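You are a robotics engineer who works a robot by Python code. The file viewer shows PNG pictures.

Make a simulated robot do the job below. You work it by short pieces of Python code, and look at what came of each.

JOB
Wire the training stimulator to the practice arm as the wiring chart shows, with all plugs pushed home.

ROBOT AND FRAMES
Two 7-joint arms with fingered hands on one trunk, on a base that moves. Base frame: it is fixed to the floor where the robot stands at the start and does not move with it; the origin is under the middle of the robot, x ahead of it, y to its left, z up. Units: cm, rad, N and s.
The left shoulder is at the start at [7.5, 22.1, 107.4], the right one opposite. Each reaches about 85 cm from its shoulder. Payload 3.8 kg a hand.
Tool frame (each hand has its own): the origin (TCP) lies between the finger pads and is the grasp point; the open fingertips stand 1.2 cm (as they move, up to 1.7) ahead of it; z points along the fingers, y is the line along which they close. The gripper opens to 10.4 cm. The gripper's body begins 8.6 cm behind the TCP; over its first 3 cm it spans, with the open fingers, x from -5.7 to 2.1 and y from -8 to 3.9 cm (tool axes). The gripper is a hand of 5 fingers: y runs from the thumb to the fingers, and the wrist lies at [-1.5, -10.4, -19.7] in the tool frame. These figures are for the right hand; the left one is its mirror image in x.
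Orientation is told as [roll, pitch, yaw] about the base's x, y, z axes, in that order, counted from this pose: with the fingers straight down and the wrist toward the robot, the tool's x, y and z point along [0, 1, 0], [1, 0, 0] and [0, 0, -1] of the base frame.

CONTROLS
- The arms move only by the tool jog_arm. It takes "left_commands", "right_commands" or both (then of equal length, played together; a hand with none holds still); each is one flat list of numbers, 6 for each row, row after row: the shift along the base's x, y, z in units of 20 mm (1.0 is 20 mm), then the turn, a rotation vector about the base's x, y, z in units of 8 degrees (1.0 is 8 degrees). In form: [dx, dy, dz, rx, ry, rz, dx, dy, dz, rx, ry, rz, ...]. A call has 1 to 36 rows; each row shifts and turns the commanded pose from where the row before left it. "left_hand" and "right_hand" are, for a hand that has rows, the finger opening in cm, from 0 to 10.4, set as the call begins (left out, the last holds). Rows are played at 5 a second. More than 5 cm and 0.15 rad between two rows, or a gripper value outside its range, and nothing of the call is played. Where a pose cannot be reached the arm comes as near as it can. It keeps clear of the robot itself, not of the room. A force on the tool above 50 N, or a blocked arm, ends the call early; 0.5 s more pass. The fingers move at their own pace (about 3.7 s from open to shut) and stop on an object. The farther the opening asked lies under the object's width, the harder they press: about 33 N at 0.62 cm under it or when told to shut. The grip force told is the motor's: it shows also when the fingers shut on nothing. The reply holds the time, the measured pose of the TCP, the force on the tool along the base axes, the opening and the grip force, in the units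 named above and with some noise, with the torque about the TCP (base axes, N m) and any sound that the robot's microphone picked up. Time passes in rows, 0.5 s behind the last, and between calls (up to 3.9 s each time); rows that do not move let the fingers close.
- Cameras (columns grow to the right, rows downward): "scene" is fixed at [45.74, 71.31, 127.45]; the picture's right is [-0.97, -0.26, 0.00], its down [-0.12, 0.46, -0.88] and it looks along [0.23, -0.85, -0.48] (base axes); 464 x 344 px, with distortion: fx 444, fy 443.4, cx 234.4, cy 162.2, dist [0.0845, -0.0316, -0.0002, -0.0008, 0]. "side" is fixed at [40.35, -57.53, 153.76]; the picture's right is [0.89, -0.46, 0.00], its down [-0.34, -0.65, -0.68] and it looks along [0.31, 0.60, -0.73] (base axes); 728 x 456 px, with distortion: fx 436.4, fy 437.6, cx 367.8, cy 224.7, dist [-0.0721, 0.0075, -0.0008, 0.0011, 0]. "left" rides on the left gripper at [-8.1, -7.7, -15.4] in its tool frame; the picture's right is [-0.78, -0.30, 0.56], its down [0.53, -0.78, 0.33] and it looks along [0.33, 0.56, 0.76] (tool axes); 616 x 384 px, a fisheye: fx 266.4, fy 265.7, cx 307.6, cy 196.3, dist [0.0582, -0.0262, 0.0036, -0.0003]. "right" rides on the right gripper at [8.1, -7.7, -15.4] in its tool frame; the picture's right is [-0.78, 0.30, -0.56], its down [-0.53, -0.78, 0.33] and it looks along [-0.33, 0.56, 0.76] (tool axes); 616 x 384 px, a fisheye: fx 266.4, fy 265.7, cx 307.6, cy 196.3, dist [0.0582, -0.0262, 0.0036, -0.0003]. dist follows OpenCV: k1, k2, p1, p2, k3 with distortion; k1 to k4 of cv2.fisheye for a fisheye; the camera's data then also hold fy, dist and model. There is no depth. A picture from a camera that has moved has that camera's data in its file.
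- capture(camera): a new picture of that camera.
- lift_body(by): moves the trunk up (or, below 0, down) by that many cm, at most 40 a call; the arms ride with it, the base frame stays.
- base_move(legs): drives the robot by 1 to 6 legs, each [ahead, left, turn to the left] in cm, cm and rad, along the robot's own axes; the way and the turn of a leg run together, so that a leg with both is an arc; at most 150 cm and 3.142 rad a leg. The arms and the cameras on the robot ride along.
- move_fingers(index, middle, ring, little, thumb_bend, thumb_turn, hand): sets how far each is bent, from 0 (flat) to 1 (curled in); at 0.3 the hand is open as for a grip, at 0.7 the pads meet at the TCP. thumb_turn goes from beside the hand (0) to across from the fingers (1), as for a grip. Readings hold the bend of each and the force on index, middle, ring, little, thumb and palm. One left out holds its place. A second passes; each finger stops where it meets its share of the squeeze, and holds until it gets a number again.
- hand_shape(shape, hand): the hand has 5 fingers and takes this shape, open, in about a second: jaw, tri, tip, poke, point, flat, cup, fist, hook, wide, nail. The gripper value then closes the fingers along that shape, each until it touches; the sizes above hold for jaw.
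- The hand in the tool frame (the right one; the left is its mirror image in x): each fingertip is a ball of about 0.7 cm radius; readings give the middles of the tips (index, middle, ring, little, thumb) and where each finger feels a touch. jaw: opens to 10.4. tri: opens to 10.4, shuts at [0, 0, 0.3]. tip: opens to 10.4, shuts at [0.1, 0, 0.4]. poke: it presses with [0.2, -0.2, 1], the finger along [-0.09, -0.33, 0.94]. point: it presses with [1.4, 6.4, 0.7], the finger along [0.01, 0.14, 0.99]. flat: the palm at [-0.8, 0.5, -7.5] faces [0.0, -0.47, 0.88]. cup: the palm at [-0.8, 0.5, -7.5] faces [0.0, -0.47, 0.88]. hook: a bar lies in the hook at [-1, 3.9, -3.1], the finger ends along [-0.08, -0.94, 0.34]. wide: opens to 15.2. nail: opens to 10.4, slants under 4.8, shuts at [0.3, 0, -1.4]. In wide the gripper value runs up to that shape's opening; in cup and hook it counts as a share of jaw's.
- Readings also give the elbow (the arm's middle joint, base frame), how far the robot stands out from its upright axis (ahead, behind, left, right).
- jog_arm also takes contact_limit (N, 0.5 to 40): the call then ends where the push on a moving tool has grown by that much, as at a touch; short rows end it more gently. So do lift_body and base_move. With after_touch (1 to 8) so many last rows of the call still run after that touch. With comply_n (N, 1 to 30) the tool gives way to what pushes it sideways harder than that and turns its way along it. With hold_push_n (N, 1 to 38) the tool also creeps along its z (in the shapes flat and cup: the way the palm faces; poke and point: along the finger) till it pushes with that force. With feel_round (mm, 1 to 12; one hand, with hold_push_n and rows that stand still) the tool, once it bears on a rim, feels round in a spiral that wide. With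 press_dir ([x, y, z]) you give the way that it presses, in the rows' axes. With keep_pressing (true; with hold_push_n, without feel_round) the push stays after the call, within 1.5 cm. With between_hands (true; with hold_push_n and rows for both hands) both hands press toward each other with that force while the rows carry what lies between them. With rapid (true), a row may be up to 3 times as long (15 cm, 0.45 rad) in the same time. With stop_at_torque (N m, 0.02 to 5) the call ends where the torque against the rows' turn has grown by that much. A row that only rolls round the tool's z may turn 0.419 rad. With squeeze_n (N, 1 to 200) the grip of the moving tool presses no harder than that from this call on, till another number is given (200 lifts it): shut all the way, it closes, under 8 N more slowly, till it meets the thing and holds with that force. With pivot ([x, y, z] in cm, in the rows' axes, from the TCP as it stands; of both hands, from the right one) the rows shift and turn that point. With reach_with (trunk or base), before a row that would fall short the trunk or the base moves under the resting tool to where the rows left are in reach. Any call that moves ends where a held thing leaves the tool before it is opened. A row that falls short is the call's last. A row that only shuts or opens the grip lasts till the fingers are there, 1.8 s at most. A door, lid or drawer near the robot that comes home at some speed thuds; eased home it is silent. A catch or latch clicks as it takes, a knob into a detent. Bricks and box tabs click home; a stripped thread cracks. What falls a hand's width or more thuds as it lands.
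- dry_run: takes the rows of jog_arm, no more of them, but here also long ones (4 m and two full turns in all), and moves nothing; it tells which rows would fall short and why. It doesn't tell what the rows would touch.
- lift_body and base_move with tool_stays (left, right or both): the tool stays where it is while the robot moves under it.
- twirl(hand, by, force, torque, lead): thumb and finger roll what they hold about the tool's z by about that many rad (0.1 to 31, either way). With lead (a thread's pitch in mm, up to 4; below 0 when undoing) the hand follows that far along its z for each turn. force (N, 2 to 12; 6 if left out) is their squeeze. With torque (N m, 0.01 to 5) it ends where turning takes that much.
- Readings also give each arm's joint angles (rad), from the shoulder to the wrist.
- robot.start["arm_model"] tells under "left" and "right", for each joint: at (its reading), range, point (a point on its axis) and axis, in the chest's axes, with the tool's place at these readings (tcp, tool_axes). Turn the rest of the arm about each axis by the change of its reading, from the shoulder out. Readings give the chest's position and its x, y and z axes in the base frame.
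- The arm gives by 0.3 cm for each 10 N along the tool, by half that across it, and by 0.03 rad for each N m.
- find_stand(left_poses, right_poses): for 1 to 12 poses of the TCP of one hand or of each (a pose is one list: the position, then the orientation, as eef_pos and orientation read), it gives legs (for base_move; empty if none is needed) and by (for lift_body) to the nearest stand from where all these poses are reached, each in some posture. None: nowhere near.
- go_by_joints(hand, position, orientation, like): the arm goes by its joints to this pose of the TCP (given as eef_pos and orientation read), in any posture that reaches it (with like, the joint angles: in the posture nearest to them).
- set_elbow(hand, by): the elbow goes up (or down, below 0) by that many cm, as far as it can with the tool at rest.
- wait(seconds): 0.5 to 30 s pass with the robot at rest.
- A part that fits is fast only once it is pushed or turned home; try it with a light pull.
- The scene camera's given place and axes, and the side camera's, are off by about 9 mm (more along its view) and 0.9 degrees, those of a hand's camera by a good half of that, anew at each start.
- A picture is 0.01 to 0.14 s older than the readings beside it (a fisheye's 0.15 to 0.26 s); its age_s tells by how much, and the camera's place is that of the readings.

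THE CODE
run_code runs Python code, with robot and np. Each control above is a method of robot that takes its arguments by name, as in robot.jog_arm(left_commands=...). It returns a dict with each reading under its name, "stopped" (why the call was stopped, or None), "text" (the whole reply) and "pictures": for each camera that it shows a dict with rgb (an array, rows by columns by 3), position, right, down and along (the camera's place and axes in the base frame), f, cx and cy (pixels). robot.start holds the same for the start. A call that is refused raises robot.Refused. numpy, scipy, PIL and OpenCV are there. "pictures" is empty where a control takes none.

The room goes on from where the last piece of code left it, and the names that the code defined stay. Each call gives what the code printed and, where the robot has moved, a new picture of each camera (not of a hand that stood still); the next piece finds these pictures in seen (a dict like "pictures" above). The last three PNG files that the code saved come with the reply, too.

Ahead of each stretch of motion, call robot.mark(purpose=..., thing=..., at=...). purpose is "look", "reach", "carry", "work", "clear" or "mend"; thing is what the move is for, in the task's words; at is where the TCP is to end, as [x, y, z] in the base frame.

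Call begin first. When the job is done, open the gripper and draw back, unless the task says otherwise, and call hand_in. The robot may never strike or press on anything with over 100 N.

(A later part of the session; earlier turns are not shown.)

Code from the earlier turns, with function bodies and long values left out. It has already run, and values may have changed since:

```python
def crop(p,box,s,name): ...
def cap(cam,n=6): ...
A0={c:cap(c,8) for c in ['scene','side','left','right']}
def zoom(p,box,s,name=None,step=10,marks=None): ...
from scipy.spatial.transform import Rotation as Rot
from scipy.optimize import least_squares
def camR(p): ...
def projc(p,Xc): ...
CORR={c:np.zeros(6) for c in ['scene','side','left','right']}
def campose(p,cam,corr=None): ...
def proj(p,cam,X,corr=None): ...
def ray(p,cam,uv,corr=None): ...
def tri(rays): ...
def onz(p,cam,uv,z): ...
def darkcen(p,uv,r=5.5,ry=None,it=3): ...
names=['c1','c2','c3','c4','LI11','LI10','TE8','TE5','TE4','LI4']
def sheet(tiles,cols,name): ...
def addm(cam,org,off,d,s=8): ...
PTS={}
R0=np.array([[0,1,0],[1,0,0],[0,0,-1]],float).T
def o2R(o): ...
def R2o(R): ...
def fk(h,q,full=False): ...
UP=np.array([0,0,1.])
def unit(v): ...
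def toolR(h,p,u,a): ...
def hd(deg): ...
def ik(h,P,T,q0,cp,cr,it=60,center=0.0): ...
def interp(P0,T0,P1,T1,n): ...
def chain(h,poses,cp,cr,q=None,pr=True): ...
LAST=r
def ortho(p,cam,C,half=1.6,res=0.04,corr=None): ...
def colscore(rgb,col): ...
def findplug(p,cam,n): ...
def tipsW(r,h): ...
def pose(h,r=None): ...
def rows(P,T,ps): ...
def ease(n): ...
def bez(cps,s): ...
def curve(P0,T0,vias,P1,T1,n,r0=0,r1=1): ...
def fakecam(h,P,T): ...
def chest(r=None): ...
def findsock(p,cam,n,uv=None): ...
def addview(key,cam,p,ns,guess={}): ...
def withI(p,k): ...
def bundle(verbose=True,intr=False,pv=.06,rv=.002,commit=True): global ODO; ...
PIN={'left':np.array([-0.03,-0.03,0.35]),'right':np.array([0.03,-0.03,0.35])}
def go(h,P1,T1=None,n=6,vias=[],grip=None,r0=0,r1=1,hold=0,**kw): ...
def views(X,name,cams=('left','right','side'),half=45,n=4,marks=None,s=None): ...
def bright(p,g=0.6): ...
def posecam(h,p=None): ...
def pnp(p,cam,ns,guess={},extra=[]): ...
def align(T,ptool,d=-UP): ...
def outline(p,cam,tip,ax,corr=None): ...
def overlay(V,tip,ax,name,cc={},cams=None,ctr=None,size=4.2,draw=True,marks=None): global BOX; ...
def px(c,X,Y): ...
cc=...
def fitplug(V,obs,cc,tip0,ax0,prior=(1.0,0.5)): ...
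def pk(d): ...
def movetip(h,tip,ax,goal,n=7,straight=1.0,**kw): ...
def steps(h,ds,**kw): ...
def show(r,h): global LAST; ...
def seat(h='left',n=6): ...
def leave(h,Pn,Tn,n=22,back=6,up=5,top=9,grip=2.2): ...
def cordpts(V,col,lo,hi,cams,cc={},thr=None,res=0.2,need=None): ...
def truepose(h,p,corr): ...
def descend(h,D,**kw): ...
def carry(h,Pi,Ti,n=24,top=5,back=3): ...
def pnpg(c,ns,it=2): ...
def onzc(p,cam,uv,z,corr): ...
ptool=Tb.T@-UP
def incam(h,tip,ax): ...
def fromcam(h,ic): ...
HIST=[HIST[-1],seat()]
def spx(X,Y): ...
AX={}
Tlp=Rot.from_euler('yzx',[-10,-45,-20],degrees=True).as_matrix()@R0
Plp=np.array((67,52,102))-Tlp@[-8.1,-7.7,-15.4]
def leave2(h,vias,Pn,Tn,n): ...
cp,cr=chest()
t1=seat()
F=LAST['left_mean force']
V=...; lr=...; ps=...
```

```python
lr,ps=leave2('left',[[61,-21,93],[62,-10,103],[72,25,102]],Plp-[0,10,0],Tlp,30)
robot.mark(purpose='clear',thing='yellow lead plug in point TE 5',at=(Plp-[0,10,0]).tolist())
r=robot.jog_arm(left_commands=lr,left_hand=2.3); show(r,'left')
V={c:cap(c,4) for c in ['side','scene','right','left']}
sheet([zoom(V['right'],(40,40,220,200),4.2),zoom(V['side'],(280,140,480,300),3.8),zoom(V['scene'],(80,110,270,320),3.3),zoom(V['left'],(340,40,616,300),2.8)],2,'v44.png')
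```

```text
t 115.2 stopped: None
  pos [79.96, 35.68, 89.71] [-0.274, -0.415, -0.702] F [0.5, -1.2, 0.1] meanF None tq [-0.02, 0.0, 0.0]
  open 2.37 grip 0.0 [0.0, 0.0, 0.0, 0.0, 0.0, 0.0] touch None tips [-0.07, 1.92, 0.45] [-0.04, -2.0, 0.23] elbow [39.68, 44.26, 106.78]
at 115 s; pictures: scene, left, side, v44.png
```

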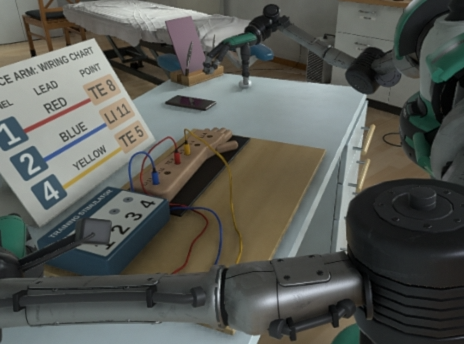

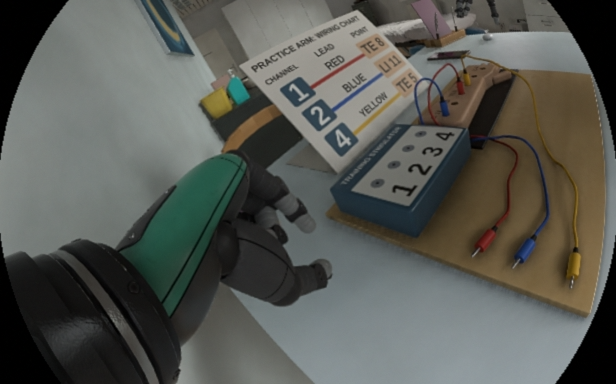

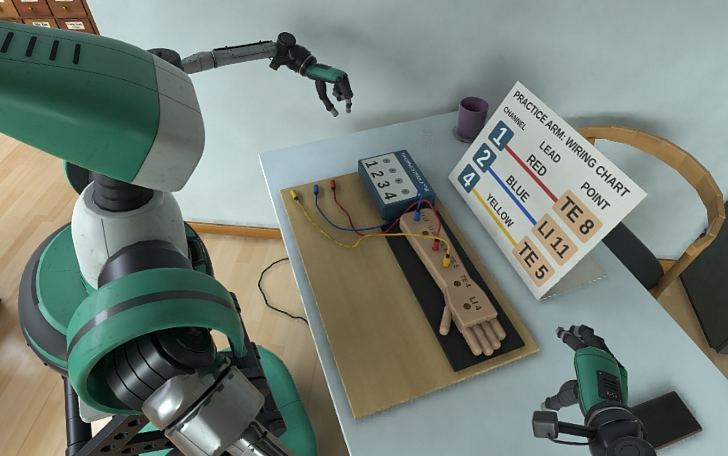

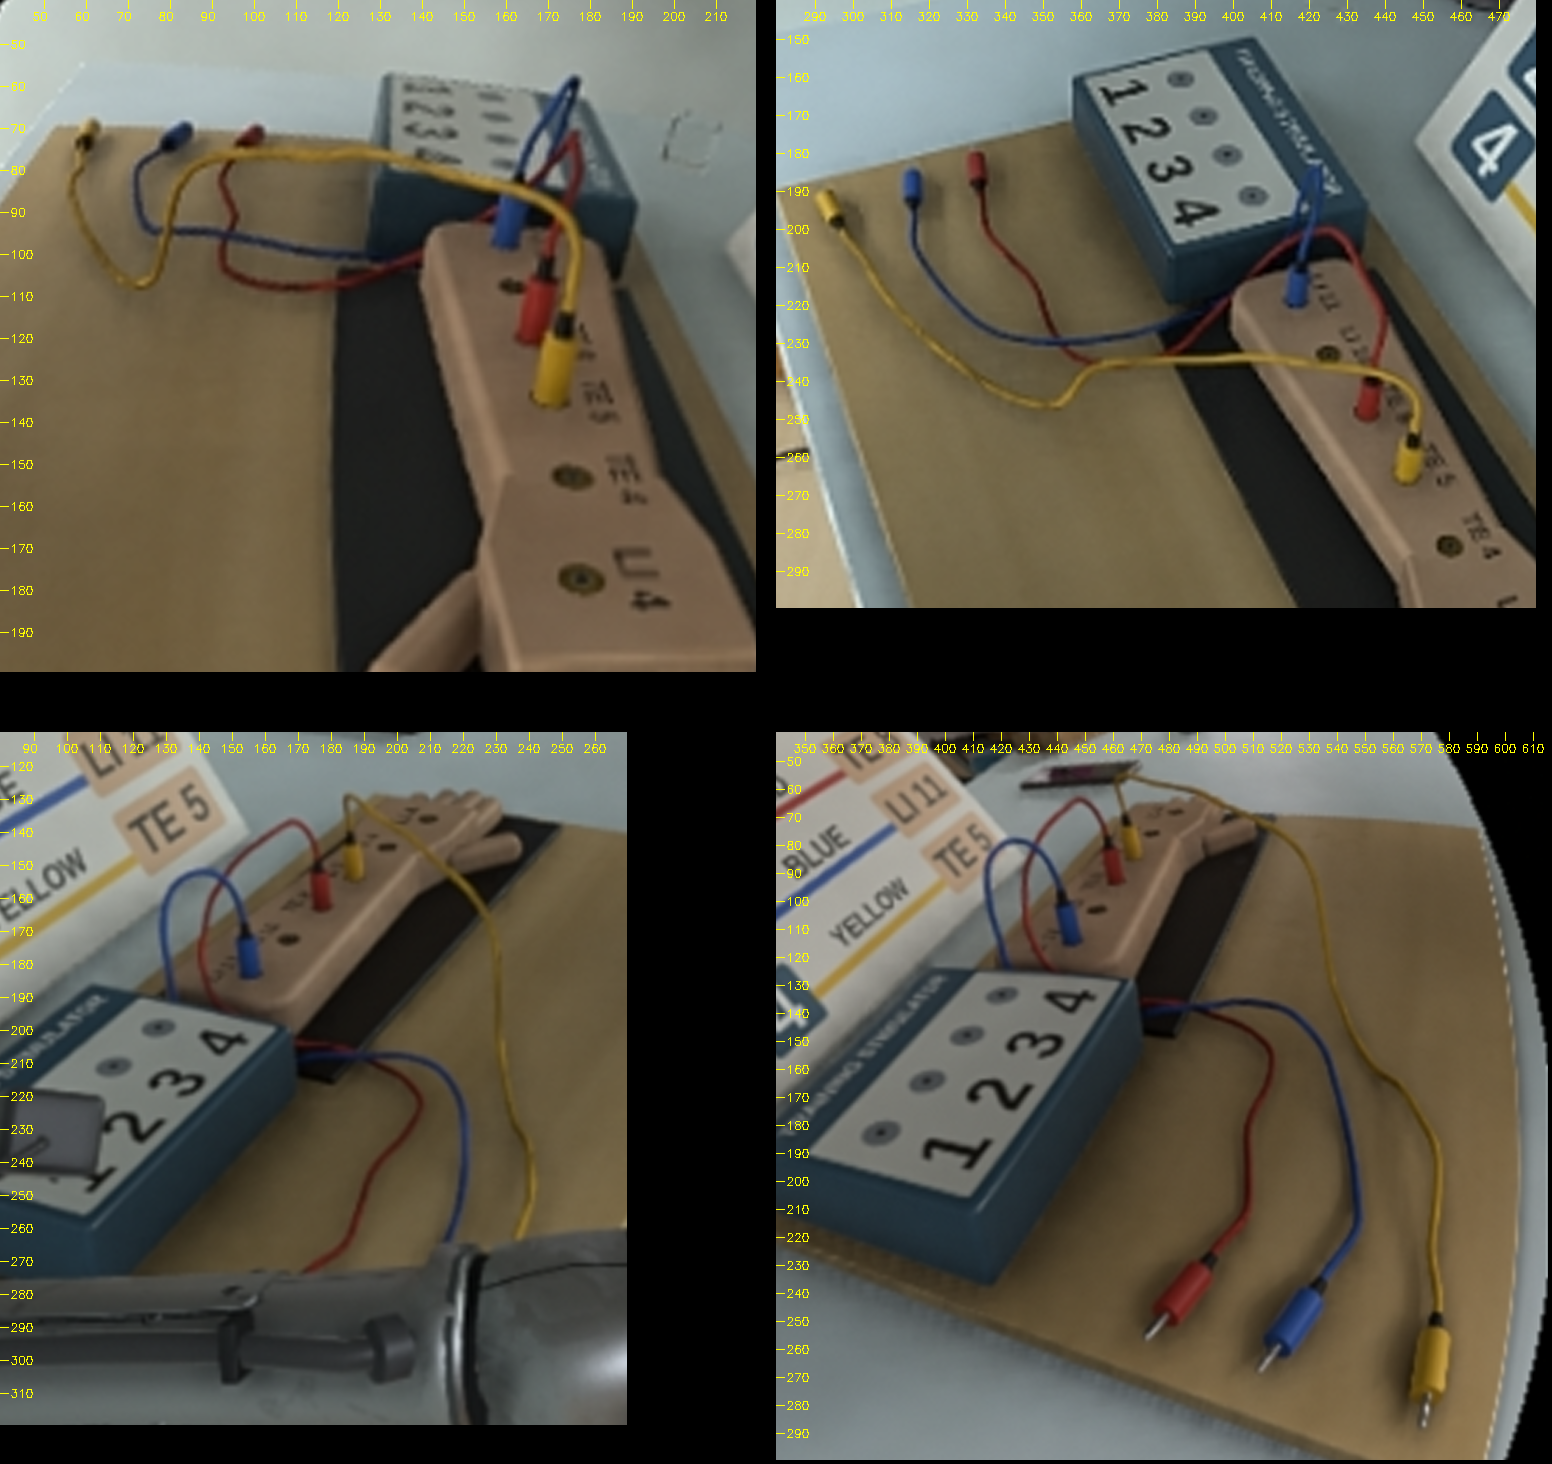

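```python
Tp=toolR('right',AX['yL'],UP,35)
G=PTS['yL']-AX['yL']*0.35+UP*0.3-Tp@PIN['right']
robot.mark(purpose='reach',thing='yellow lead, plug for the stimulator',at=G.tolist())
r=robot.hand_shape(shape='tip',hand='right')
r=robot.base_move(legs=[[1,10,0]]); show(r,'right'); print(r['robot x, y, heading'],r['left_eef_pos'])
cp,cr=chest(); q0=np.array(LAST['right_joint angles'])
H=G+[0,-3,12]
qp,e,m,el=ik('right',H,Tp,[1.3,.2,-1.4,1.8,.4,-1.3,1.7],cp,cr); print(qp,e,m,el)
for s in np.linspace(0,1,9):
    P_,T_,pts,_=fk('right',q0+(qp-q0)*s,True); print('   ',cp+cr@P_,cp+cr@pts[3])
Pr,Tr=pose('right')
ps=curve(Pr,Tr,[[70,-40,104],[60,20,104]],G+UP*2.5,Tp,34)
print(robot.dry_run(right_commands=rows(Pr,Tr,ps))['text'])
chain('right',[('p%d'%i,)+ps[i] for i in (8,16,24,33)],cp,cr,q0)
```

```text
t 117.9 stopped: None
  pos [80.06, -35.93, 90.45] [0.268, -0.411, 0.707] F [-0.4, 0.1, 0.3] meanF None tq [0.01, 0.01, -0.01]
  open 10.39 grip 0.0 [0.1, 0.0, 0.0, 0.0, 0.0, 0.1] touch None tips [0.11, 5.86, 0.21] [0.08, -6.01, 0.18] elbow [42.7, -39.74, 93.31]
[22.66, 5.0, -0.001] [80.97, 45.79, 89.91]
[ 1.272  0.272 -1.304  2.267  0.434 -1.591  1.915] 3.446204236677672e-05 0.24582947303930736 [ 55.268 -22.355  93.514]
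    [ 80.147 -35.76   90.493] [ 42.811 -39.45   93.2  ]
    [ 80.518 -27.704  88.281] [ 44.76  -37.648  92.419]
    [ 80.188 -19.754  86.876] [ 46.661 -35.69   91.892]
    [ 79.163 -11.956  86.132] [ 48.475 -33.606  91.617]
    [77.38  -4.386 85.954] [ 50.167 -31.424  91.584]
    [74.725  2.835 86.297] [ 51.71  -29.177  91.778]
    [71.045  9.525 87.132] [ 53.083 -26.896  92.181]
    [66.189 15.408 88.403] [ 54.271 -24.613  92.767]
    [60.102 20.093 89.989] [ 55.268 -22.355  93.514]
right hand would fall short: row 20 (row 20: joint 4 at its end (1 is at the shoulder); short by 1.3 cm and 0.017 rad; another posture of the arm reaches the last pose; with reach_with the robot looks for a place from which the rows are in reach)
right fingertips at the last pose, as now bent (base frame): [[66.1, 23.3, 80.5], [59.8, 19.9, 83.9], [59.4, 18.1, 83.7], [59.3, 16.9, 83.5], [54.3, 23.5, 80.4]]
   p8 [ 0.37  1.01  0.37  1.99  1.74 -1.33 -0.09] err 0.000 marg 0.52/0.51 elbow [ 35. -42.  93.]
   p16 [ 0.66  1.12 -0.15  2.47  1.32 -1.12  0.81] err 0.000 marg 0.05/0.05 elbow [ 38. -43.  97.]
   p24 [ 1.13  0.55 -0.98  2.47  0.6  -1.5   1.51] err 0.037 marg 0.05/0.00 elbow [ 51. -30.  92.]
   p33 [ 0.98  0.22 -1.38  2.1   0.12 -1.44  1.82] err 0.000 marg 0.41/0.06 elbow [ 50. -21.  86.]
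at 118 s; pictures: scene, right, left, side
```

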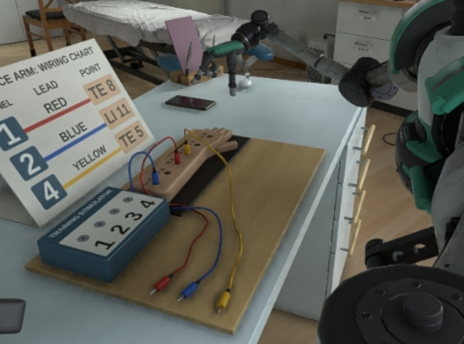

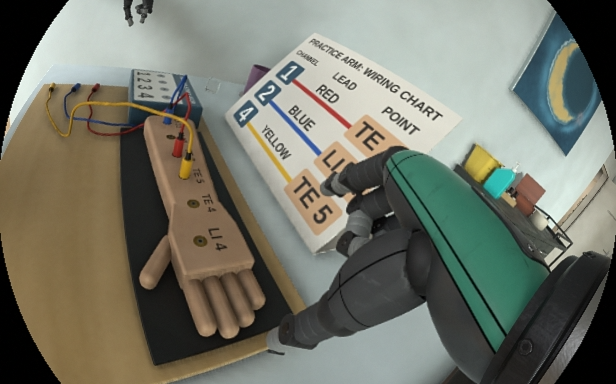

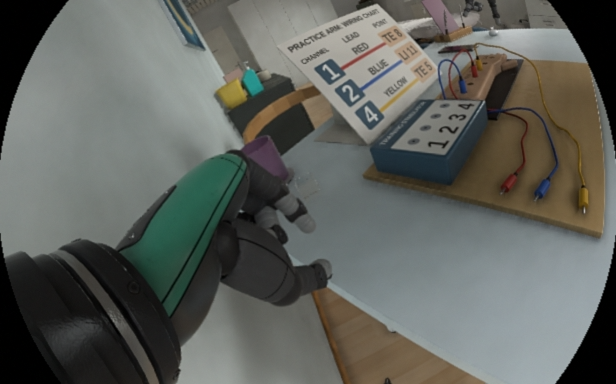

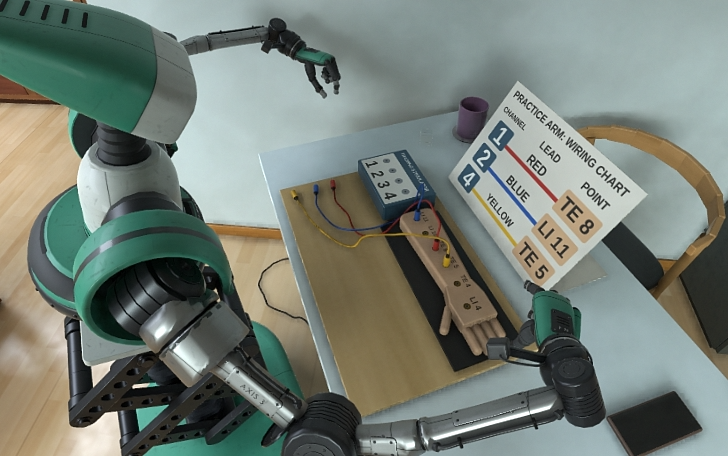

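```python
ps=curve(Pr,Tr,[[80,-33,104],[70,24,104]],G+UP*2.8,Tp,32)
for P_,T_ in ps[::3]: print(P_.round(1))
rr=rows(Pr,Tr,ps); d=robot.dry_run(right_commands=rr); print(d['text'])
if 'every row is in reach' in d['text']:
    r=robot.jog_arm(right_commands=rr,right_hand=2.3); show(r,'right'); print(r['right_joint angles'],G)
    V={c:cap(c,6) for c in ['right','left','side','scene']}
    tt=tipsW(LAST,'right')[[0,4]]
    overlay(V,PTS['yLt'],AX['yL'],'v45.png',{},['right','left','scene','side'],marks=tt,size=5.5)
```

```text
[ 80.  -35.7  91.2]
[ 79.4 -31.1  95.7]
[ 78.1 -24.2  98.2]
[ 76.6 -17.   99.4]
[75.  -9.8 99.6]
[73.2 -2.6 99.2]
[71.1  4.4 97.9]
[68.8 11.1 95.7]
[66.2 17.2 92.3]
[63.2 21.6 87.3]
[60.4 23.1 81.5]
every row is in reach
right fingertips at the last pose, as now bent (base frame): [[66.0, 23.3, 80.8], [59.7, 19.9, 84.2], [59.4, 18.1, 83.9], [59.2, 16.9, 83.8], [54.2, 23.6, 80.7]]
t 125.2 stopped: None
  pos [60.26, 23.36, 80.9] [0.611, -0.003, -0.022] F [0.2, -1.4, -0.4] meanF None tq [0.0, 0.04, -0.03]
  open 2.21 grip 0.1 [0.1, 0.0, 0.0, 0.0, 0.0, 0.0] touch None tips [0.03, 1.82, 0.33] [-0.05, -1.83, 0.31] elbow [46.21, -19.01, 82.68]
[0.782, 0.152, -1.236, 2.096, 0.019, -1.45, 1.623] [60.1   23.093 77.989]
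at 125 s; pictures: scene, right, side, v45.png
```

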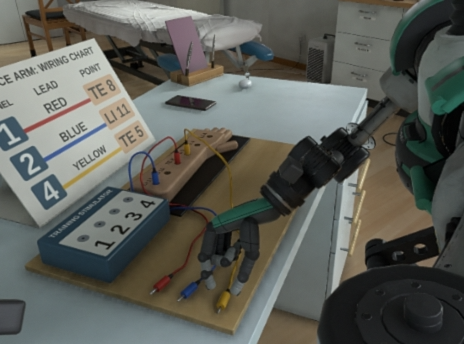

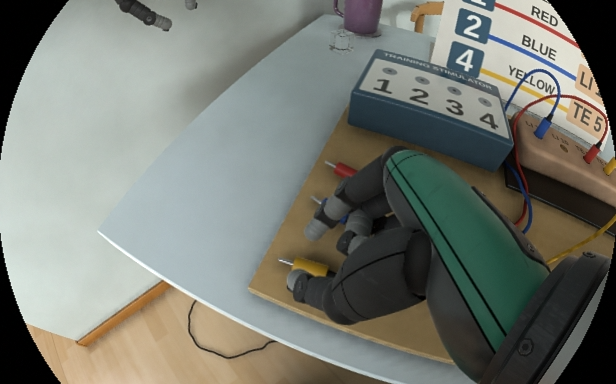

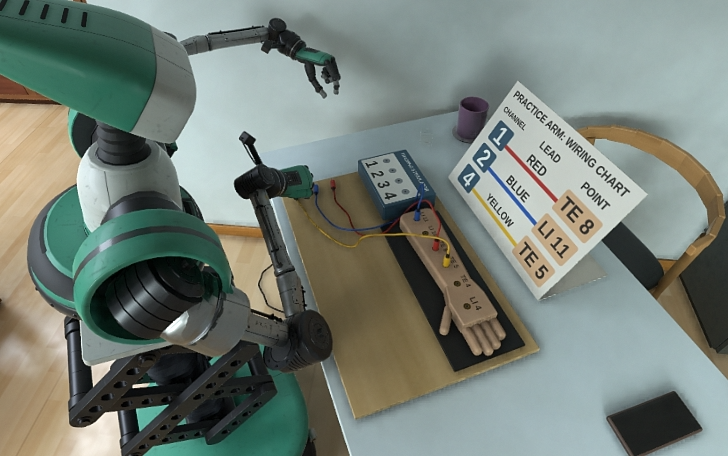

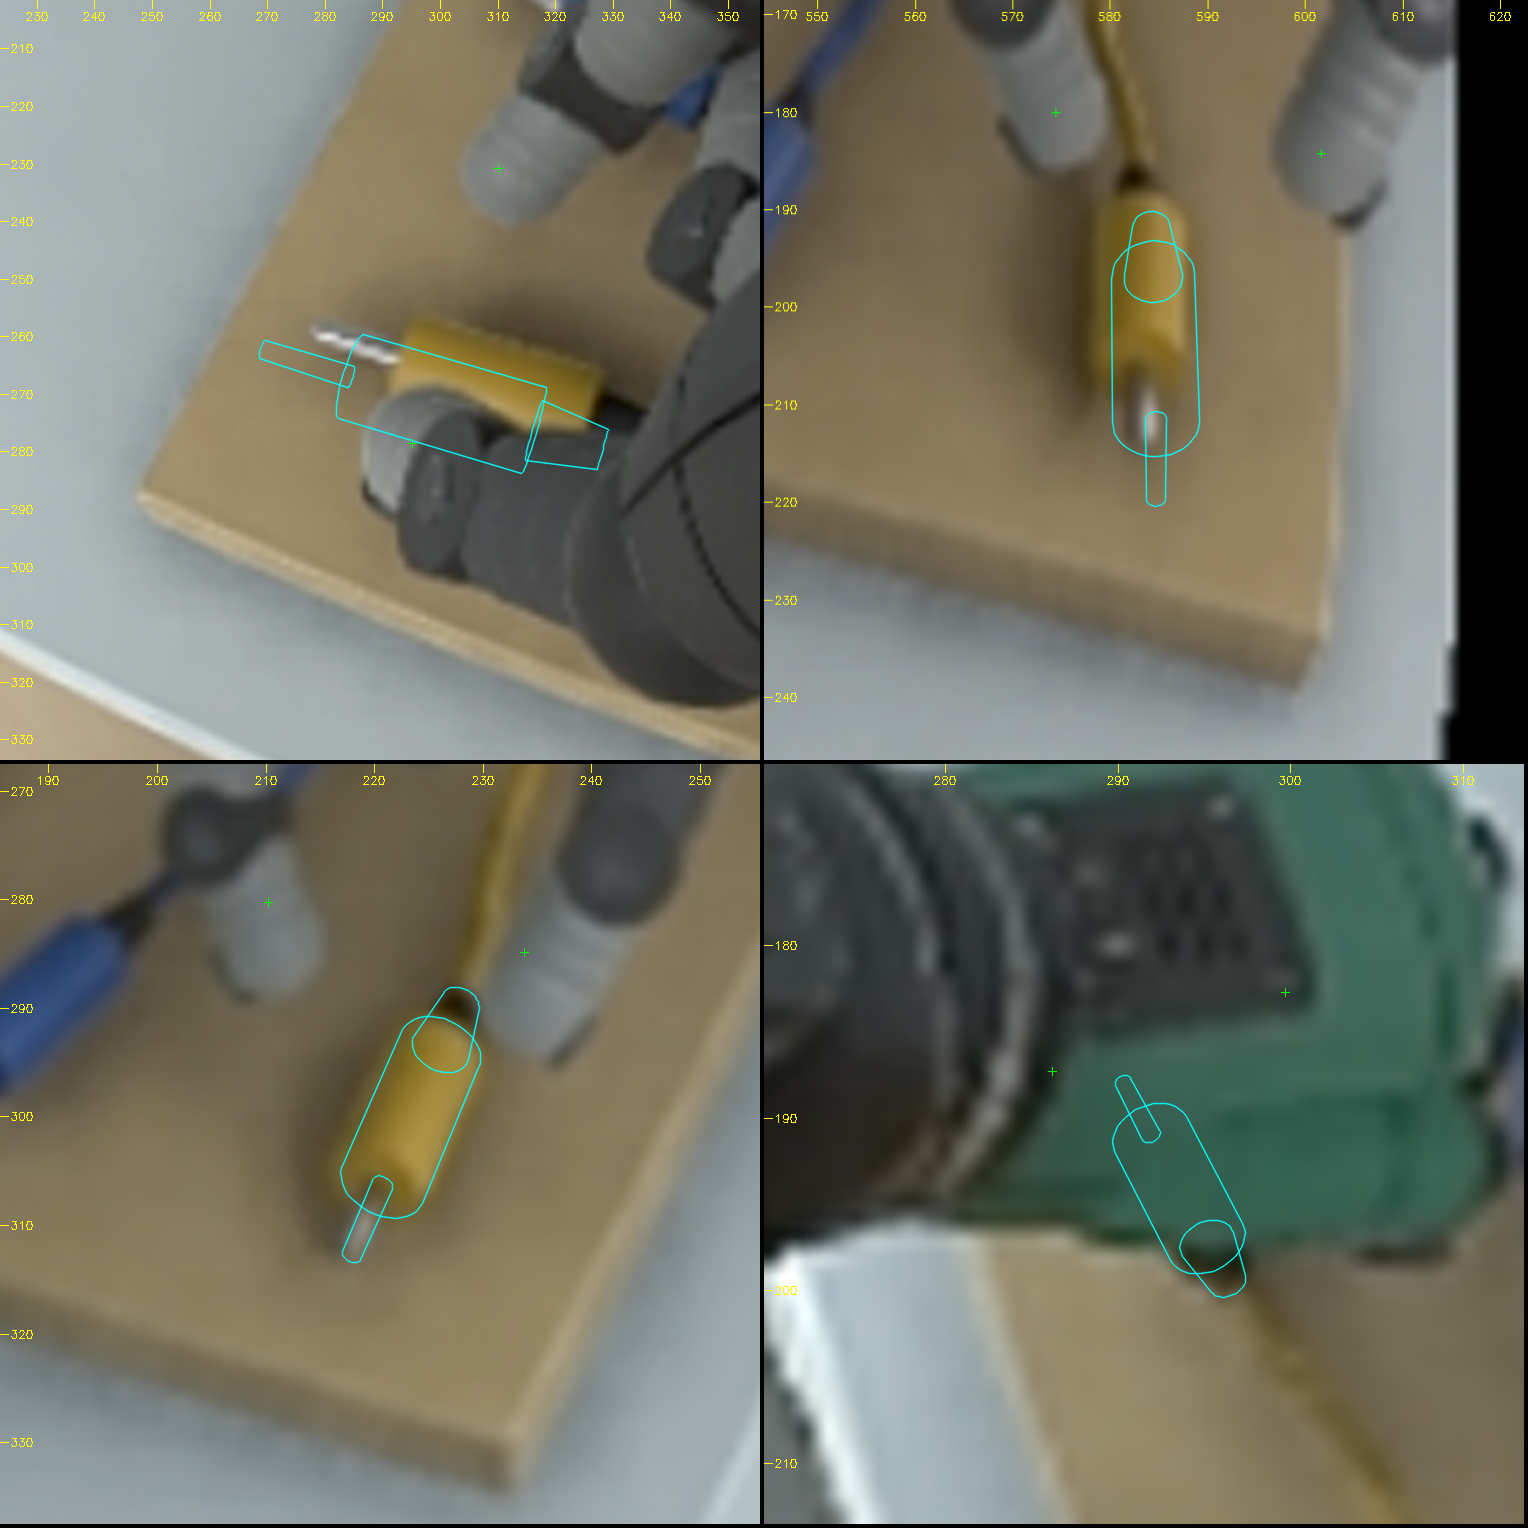

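```python
r=robot.set_elbow(hand='right',by=8); show(r,'right')
def pnp(p,cam,ns,guess={},extra=[],base=None):
    uv=[(findsock(p,cam,n,guess.get(n)) if n in names else findplug(p,cam,n))[0] for n in ns]+[e[1] for e in extra]
    X=np.array([PTS[n] for n in ns]+[e[0] for e in extra]); uv=np.array(uv)
    sg=np.array([.2]*len(ns)+[e[2] if len(e)>2 else .6 for e in extra])[:,None]
    x0=np.concatenate([camR(p).T@WOFF,np.zeros(3)])
    s=least_squares(lambda x:np.concatenate([((proj(p,cam,X,CORR[cam]+x)-uv)/sg).ravel(),(x-x0)/np.array([.25]*3+[.006]*3)]),x0)
    print(cam,'shift world',camR(p)@s.x[:3],np.degrees(camR(p)@s.x[3:]),'post',(proj(p,cam,X,CORR[cam]+s.x)-uv).round(1).tolist()); return CORR[cam]+s.x
WOFF=np.array([-0.1,0.7,0])
def pnpw(c,ns,extra=[],it=2):
    cc[c]=CORR[c]+np.concatenate([camR(V[c]).T@WOFF,np.zeros(3)])
    for i in range(it): cc[c]=pnp(V[c],c,ns,{n:proj(V[c],c,PTS[n],cc[c])[0] for n in ns},extra)
V={c:cap(c,6) for c in ['right','left','scene']}
pnpw('right',['c1','c2','c3','c4','LI10']); pnpw('left',['c1','c2','c3','c4'])
Pt,Tt=truepose('right',V['right'],cc['right']); print(Pt+Tt@PIN['right'])
overlay(V,PTS['yLt'],AX['yL'],'v46.png',cc,['right','left','scene'],marks=np.vstack([Pt+np.array([[.03,1.85,.36],[0,-1.9,.28]])@Tt.T,PTS['kL']]),size=5.5)
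```

```text
t 126.4 stopped: None
  pos [60.45, 23.45, 80.99] [0.613, 0.002, -0.024] F [-0.1, 1.1, 0.4] meanF None tq [0.0, 0.01, -0.01]
  open 2.21 grip 0.0 [0.1, 0.0, 0.0, 0.0, 0.0, 0.0] touch None tips [0.03, 1.82, 0.33] [-0.05, -1.83, 0.31] elbow [53.78, -21.0, 90.63]
right shift world [-0.076  0.564 -0.017] [-0.038  0.005 -0.181] post [[0.0, -0.0], [0.0, 0.0], [0.0, 0.1], [-0.1, -0.1], [0.0, 0.0]]
right shift world [-0.076  0.565 -0.017] [-0.038  0.005 -0.181] post [[0.0, -0.0], [0.0, 0.0], [0.0, 0.1], [-0.1, -0.1], [0.0, 0.0]]
left shift world [-0.148  0.761 -0.1  ] [ 0.16   0.092 -0.071] post [[-0.0, 0.0], [-0.0, 0.0], [0.0, -0.0], [0.0, 0.0]]
left shift world [-0.148  0.76  -0.101] [ 0.16   0.092 -0.071] post [[-0.0, 0.0], [-0.0, 0.0], [0.0, -0.0], [0.0, 0.0]]
[60.139 24.285 80.588]
at 126 s; pictures: scene, side, v46.png
```

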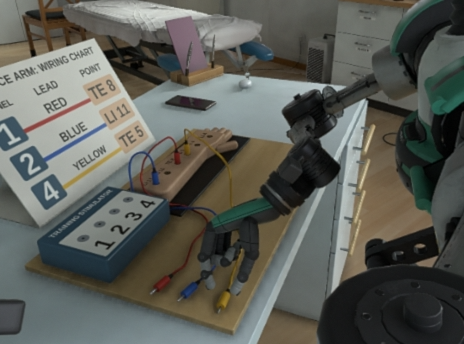

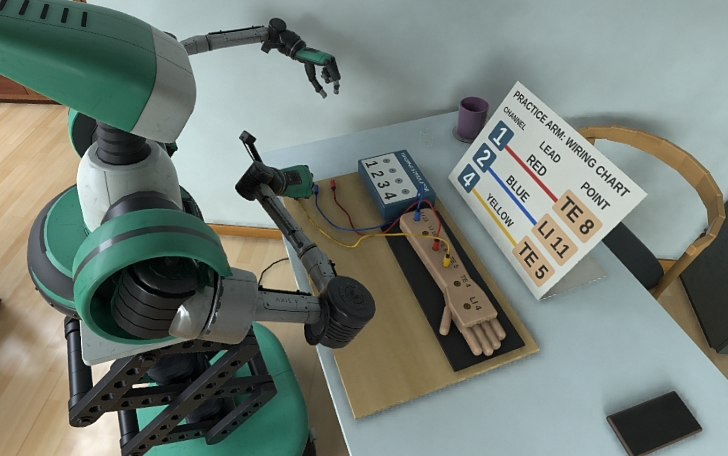

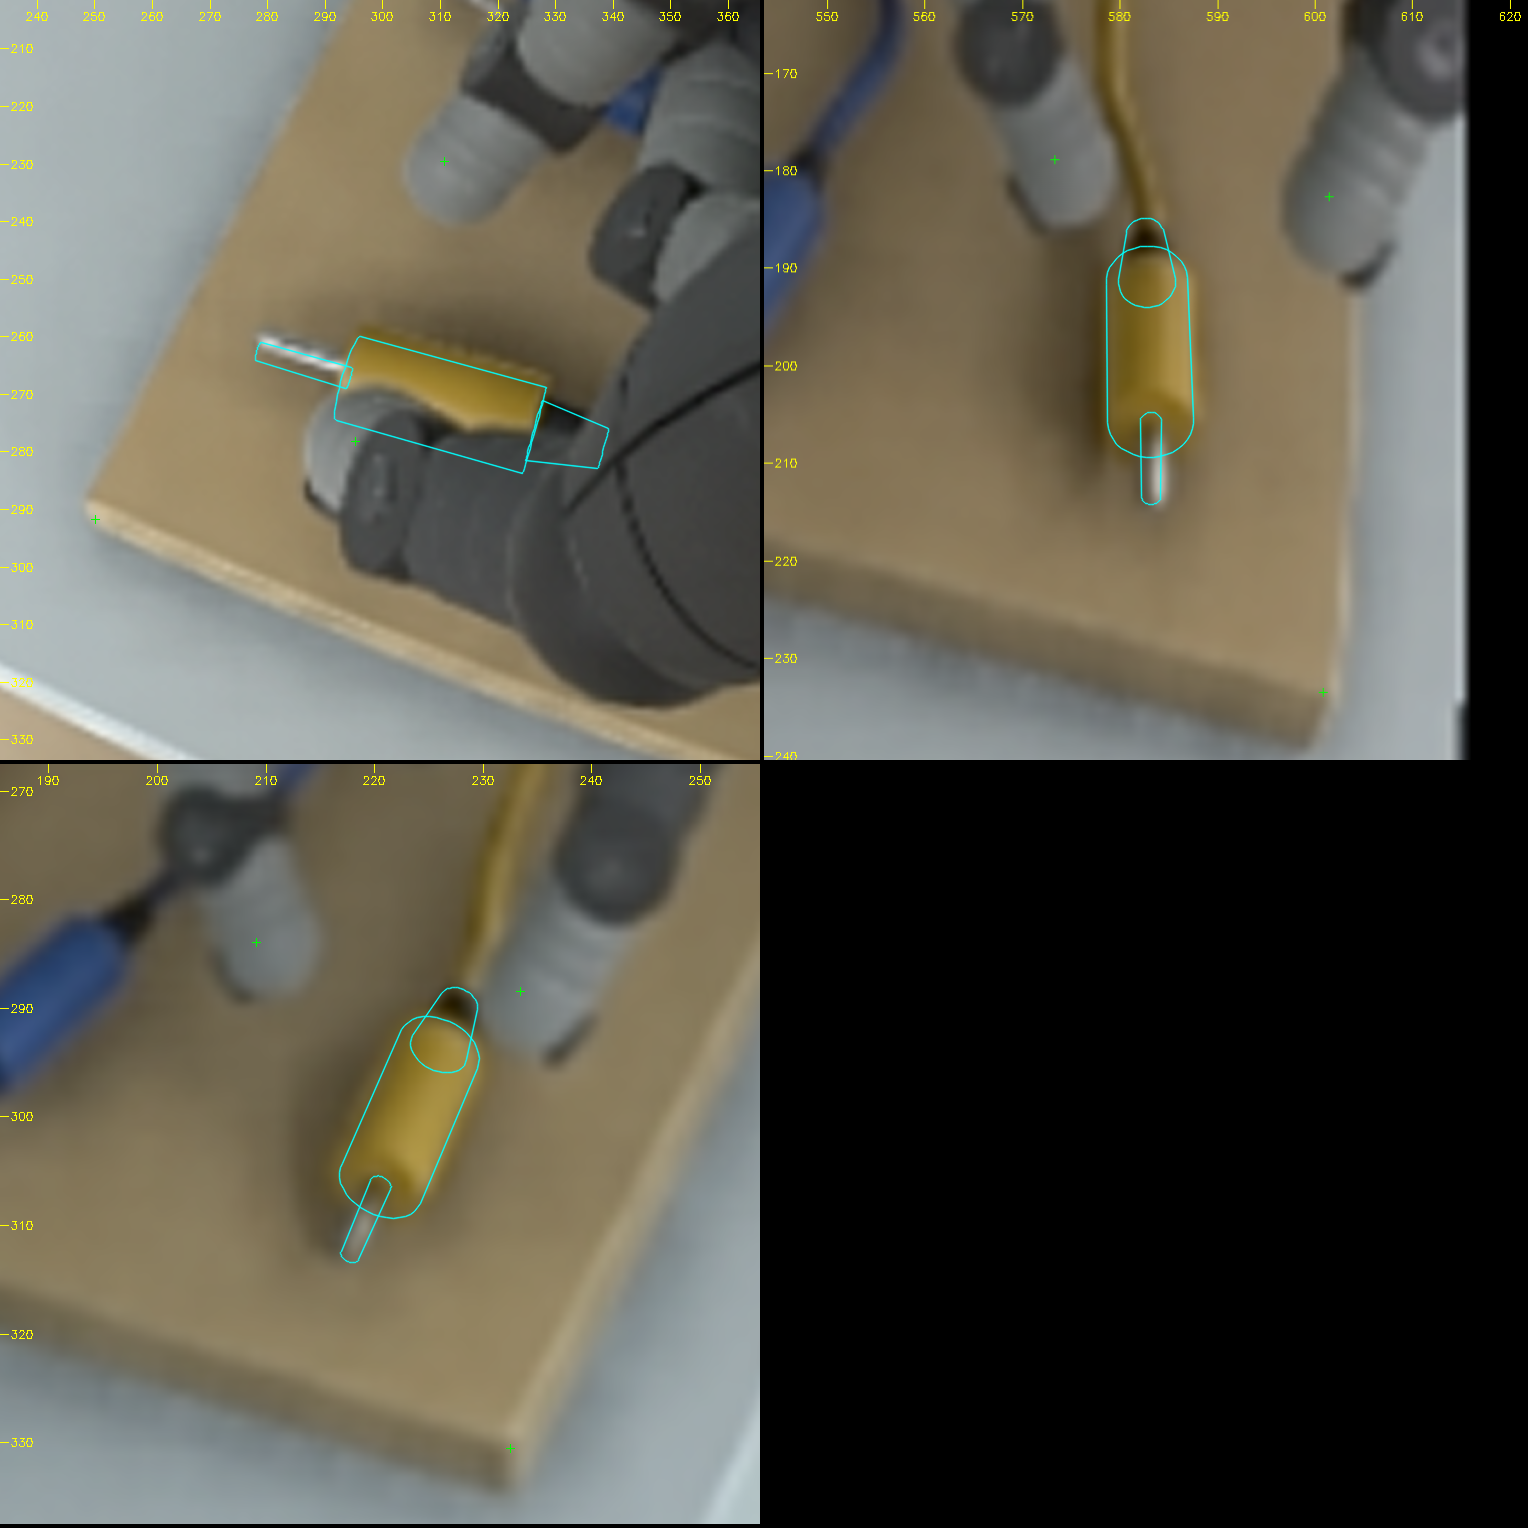

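```python
descend('right',np.array([60.08,23.3,77.68])-[60.02,24.38,80.52],contact_limit=4)
V={c:cap(c,4) for c in ['right','left','scene']}
overlay(V,PTS['yLt'],AX['yL'],'v47.png',cc,['right','left'],draw=False,size=4.5)
```

```text
t 128.3 stopped: None
  pos [60.2, 22.17, 78.28] [0.613, 0.002, -0.024] F [-0.1, -1.1, 2.7] meanF None tq [-0.02, 0.04, 0.02]
  open 2.21 grip 0.0 [0.0, 0.0, 0.0, 0.1, 2.6, 0.0] touch [None, None, None, None, [-0.63, -2.06, 1.16]] tips [0.03, 1.82, 0.33] [-0.05, -1.83, 0.31] elbow [52.36, -22.42, 89.43]
  moved [-0.25 -1.28 -2.71]
at 130 s; pictures: scene, right, side, v47.png
```

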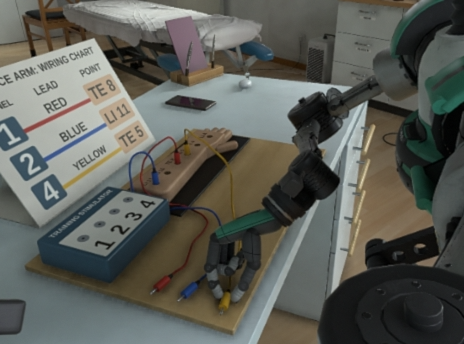

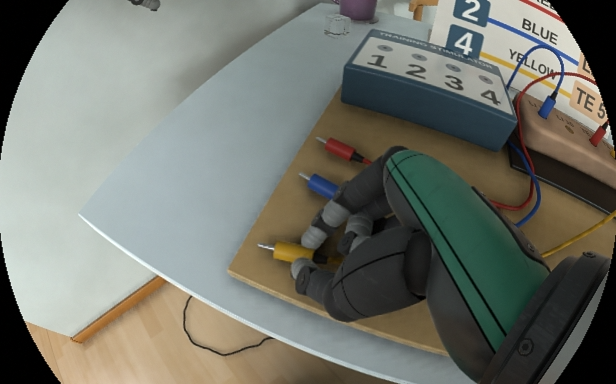

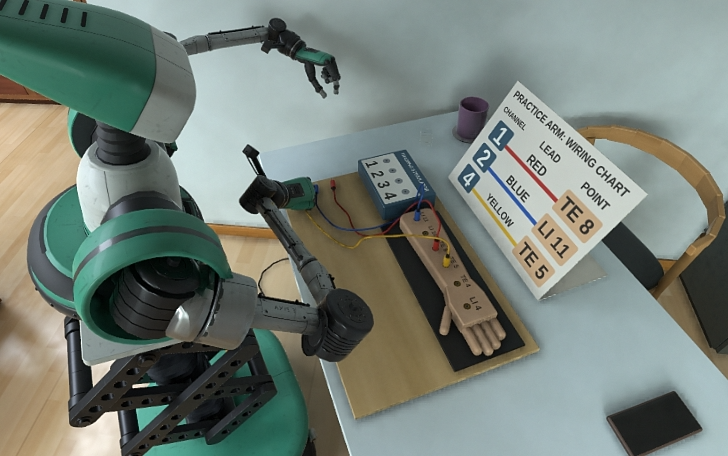

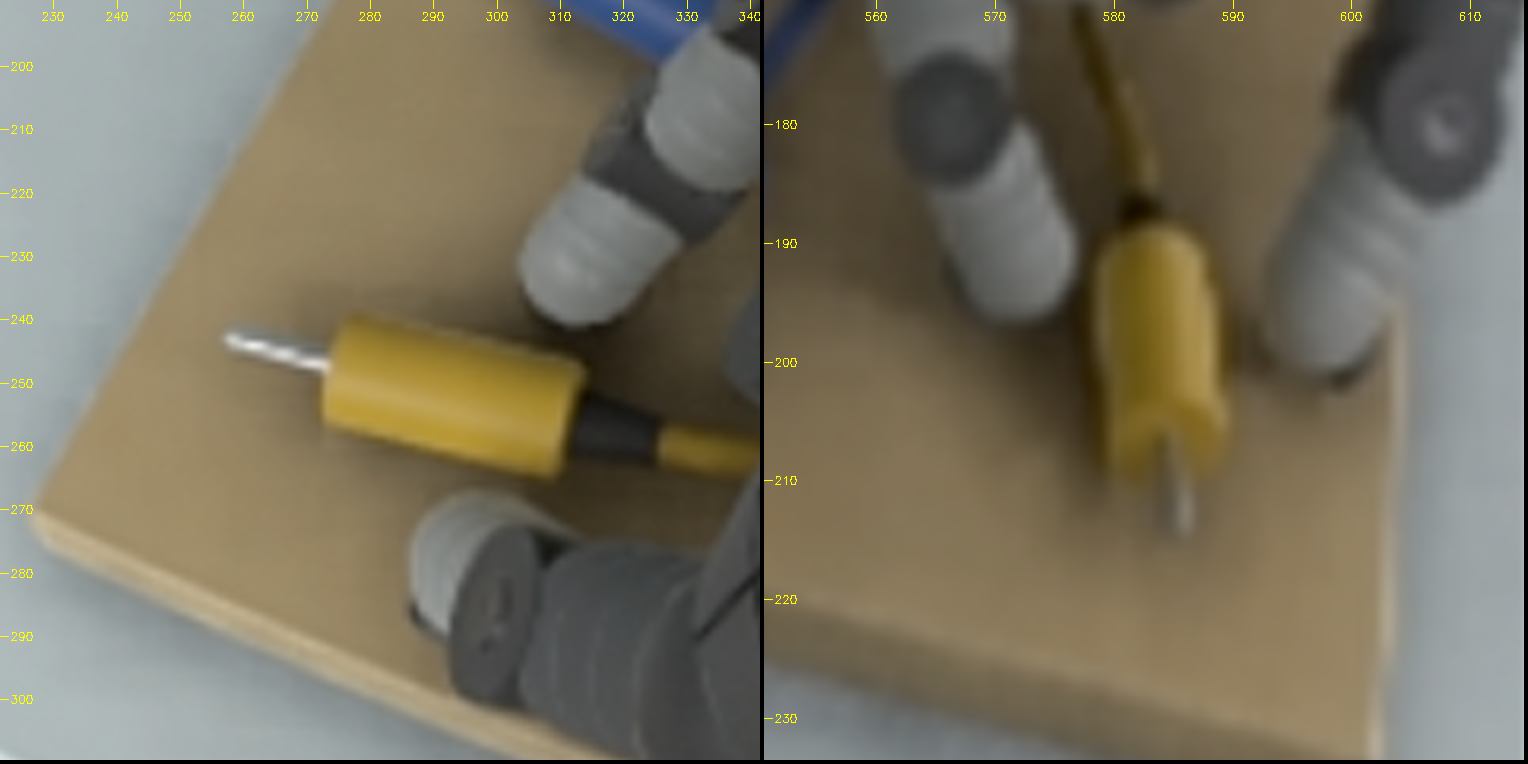

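```python
steps('right',[(0.03,0.2,0.1),(0.02,0.2,0)])
r=robot.jog_arm(right_commands=[0.]*6*6,right_hand=0,squeeze_n=9,hold_push_n=3,press_dir=[0,0,-1]); show(r,'right')
t1=zoom(bright(cap('right',4),.7),(250,215,340,285),8)
MX=np.array([-1,1,1]); ptoolR=ptool*MX; ttoolR=PIN['right']+np.array([-.574,0,.819])*0.3+ptoolR*3.0
Ti=align(toolR('right',-UP,hd(163),35),ptoolR); OFFI=np.array([.05,.6,-.15])
Pi=PTS['c4']+UP*1.4-Ti@ttoolR-OFFI
lr=carry('right',Pi,Ti,24,5,4); d=robot.dry_run(right_commands=lr); print(d['text'])
if 'every row is in reach' in d['text'] and min(r['right_finger forces'][0],r['right_finger forces'][4])>4:
    robot.mark(purpose='carry',thing='yellow lead plug to channel 4',at=(Pi-UP*2.7).tolist())
    r=robot.jog_arm(right_commands=lr); show(r,'right'); print(Pi,R2o(Ti))
    V={c:cap(c,6) for c in ['left','right','scene','side']}
    P_,T_=pose('right'); tip=P_+T_@ttoolR+OFFI; ax=T_@ptoolR
    overlay(V,tip,ax,'v48.png',cc,['right','left','scene','side'],draw=False)
sheet([t1],1,'v49.png')
```

```text
t 130.7 stopped: None
  pos [60.25, 22.63, 78.22] [0.611, 0.005, -0.023] F [0.1, 0.1, 2.2] meanF None tq [0.01, 0.07, 0.01]
  open 2.29 grip 0.2 [0.1, 0.0, 0.0, 0.0, 2.5, 0.0] touch [None, None, None, None, [-0.64, -2.38, 1.18]] tips [-0.06, 1.9, 0.38] [-0.15, -2.22, 0.26] elbow [52.48, -21.97, 89.64]
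  moved [ 0.05  0.46 -0.06]
t 133.1 stopped: None
  pos [60.28, 22.72, 78.14] [0.614, 0.004, -0.025] F [0.2, 0.7, 2.3] meanF [-0.48, -0.82, 2.88] tq [0.01, 0.04, -0.04]
  open 0.88 grip 9.7 [8.0, 0.1, 0.0, 0.0, 8.2, 0.1] touch [[0.09, 0.37, 0.39], None, None, None, [0.01, -0.82, 0.48]] tips [0.16, 0.74, 0.44] [0.12, -1.3, 0.3] elbow [52.44, -22.37, 89.57]
every row is in reach
right fingertips at the last pose, as now bent (base frame): [[83.5, 7.9, 85.9], [78.8, 8.4, 90.2], [79.1, 8.1, 92.0], [79.3, 8.0, 93.3], [82.9, 5.9, 86.1]]
t 139.0 stopped: None
  pos [83.22, 7.37, 86.33] [-0.987, 0.028, 1.28] F [0.5, -0.6, 0.0] meanF None tq [-0.01, -0.03, -0.01]
  open 0.73 grip 8.9 [6.5, 0.0, 0.0, 0.0, 6.0, 0.0] touch [[0.07, 0.39, 0.46], None, None, None, [0.17, -0.5, 0.49]] tips [0.17, 0.79, 0.36] [0.16, -1.24, 0.33] elbow [56.8, -28.7, 106.93]
[83.153  7.253 86.479] [-0.987  0.03   1.274]
at 140 s; pictures: scene, right, side, v48.png, v49.png
```

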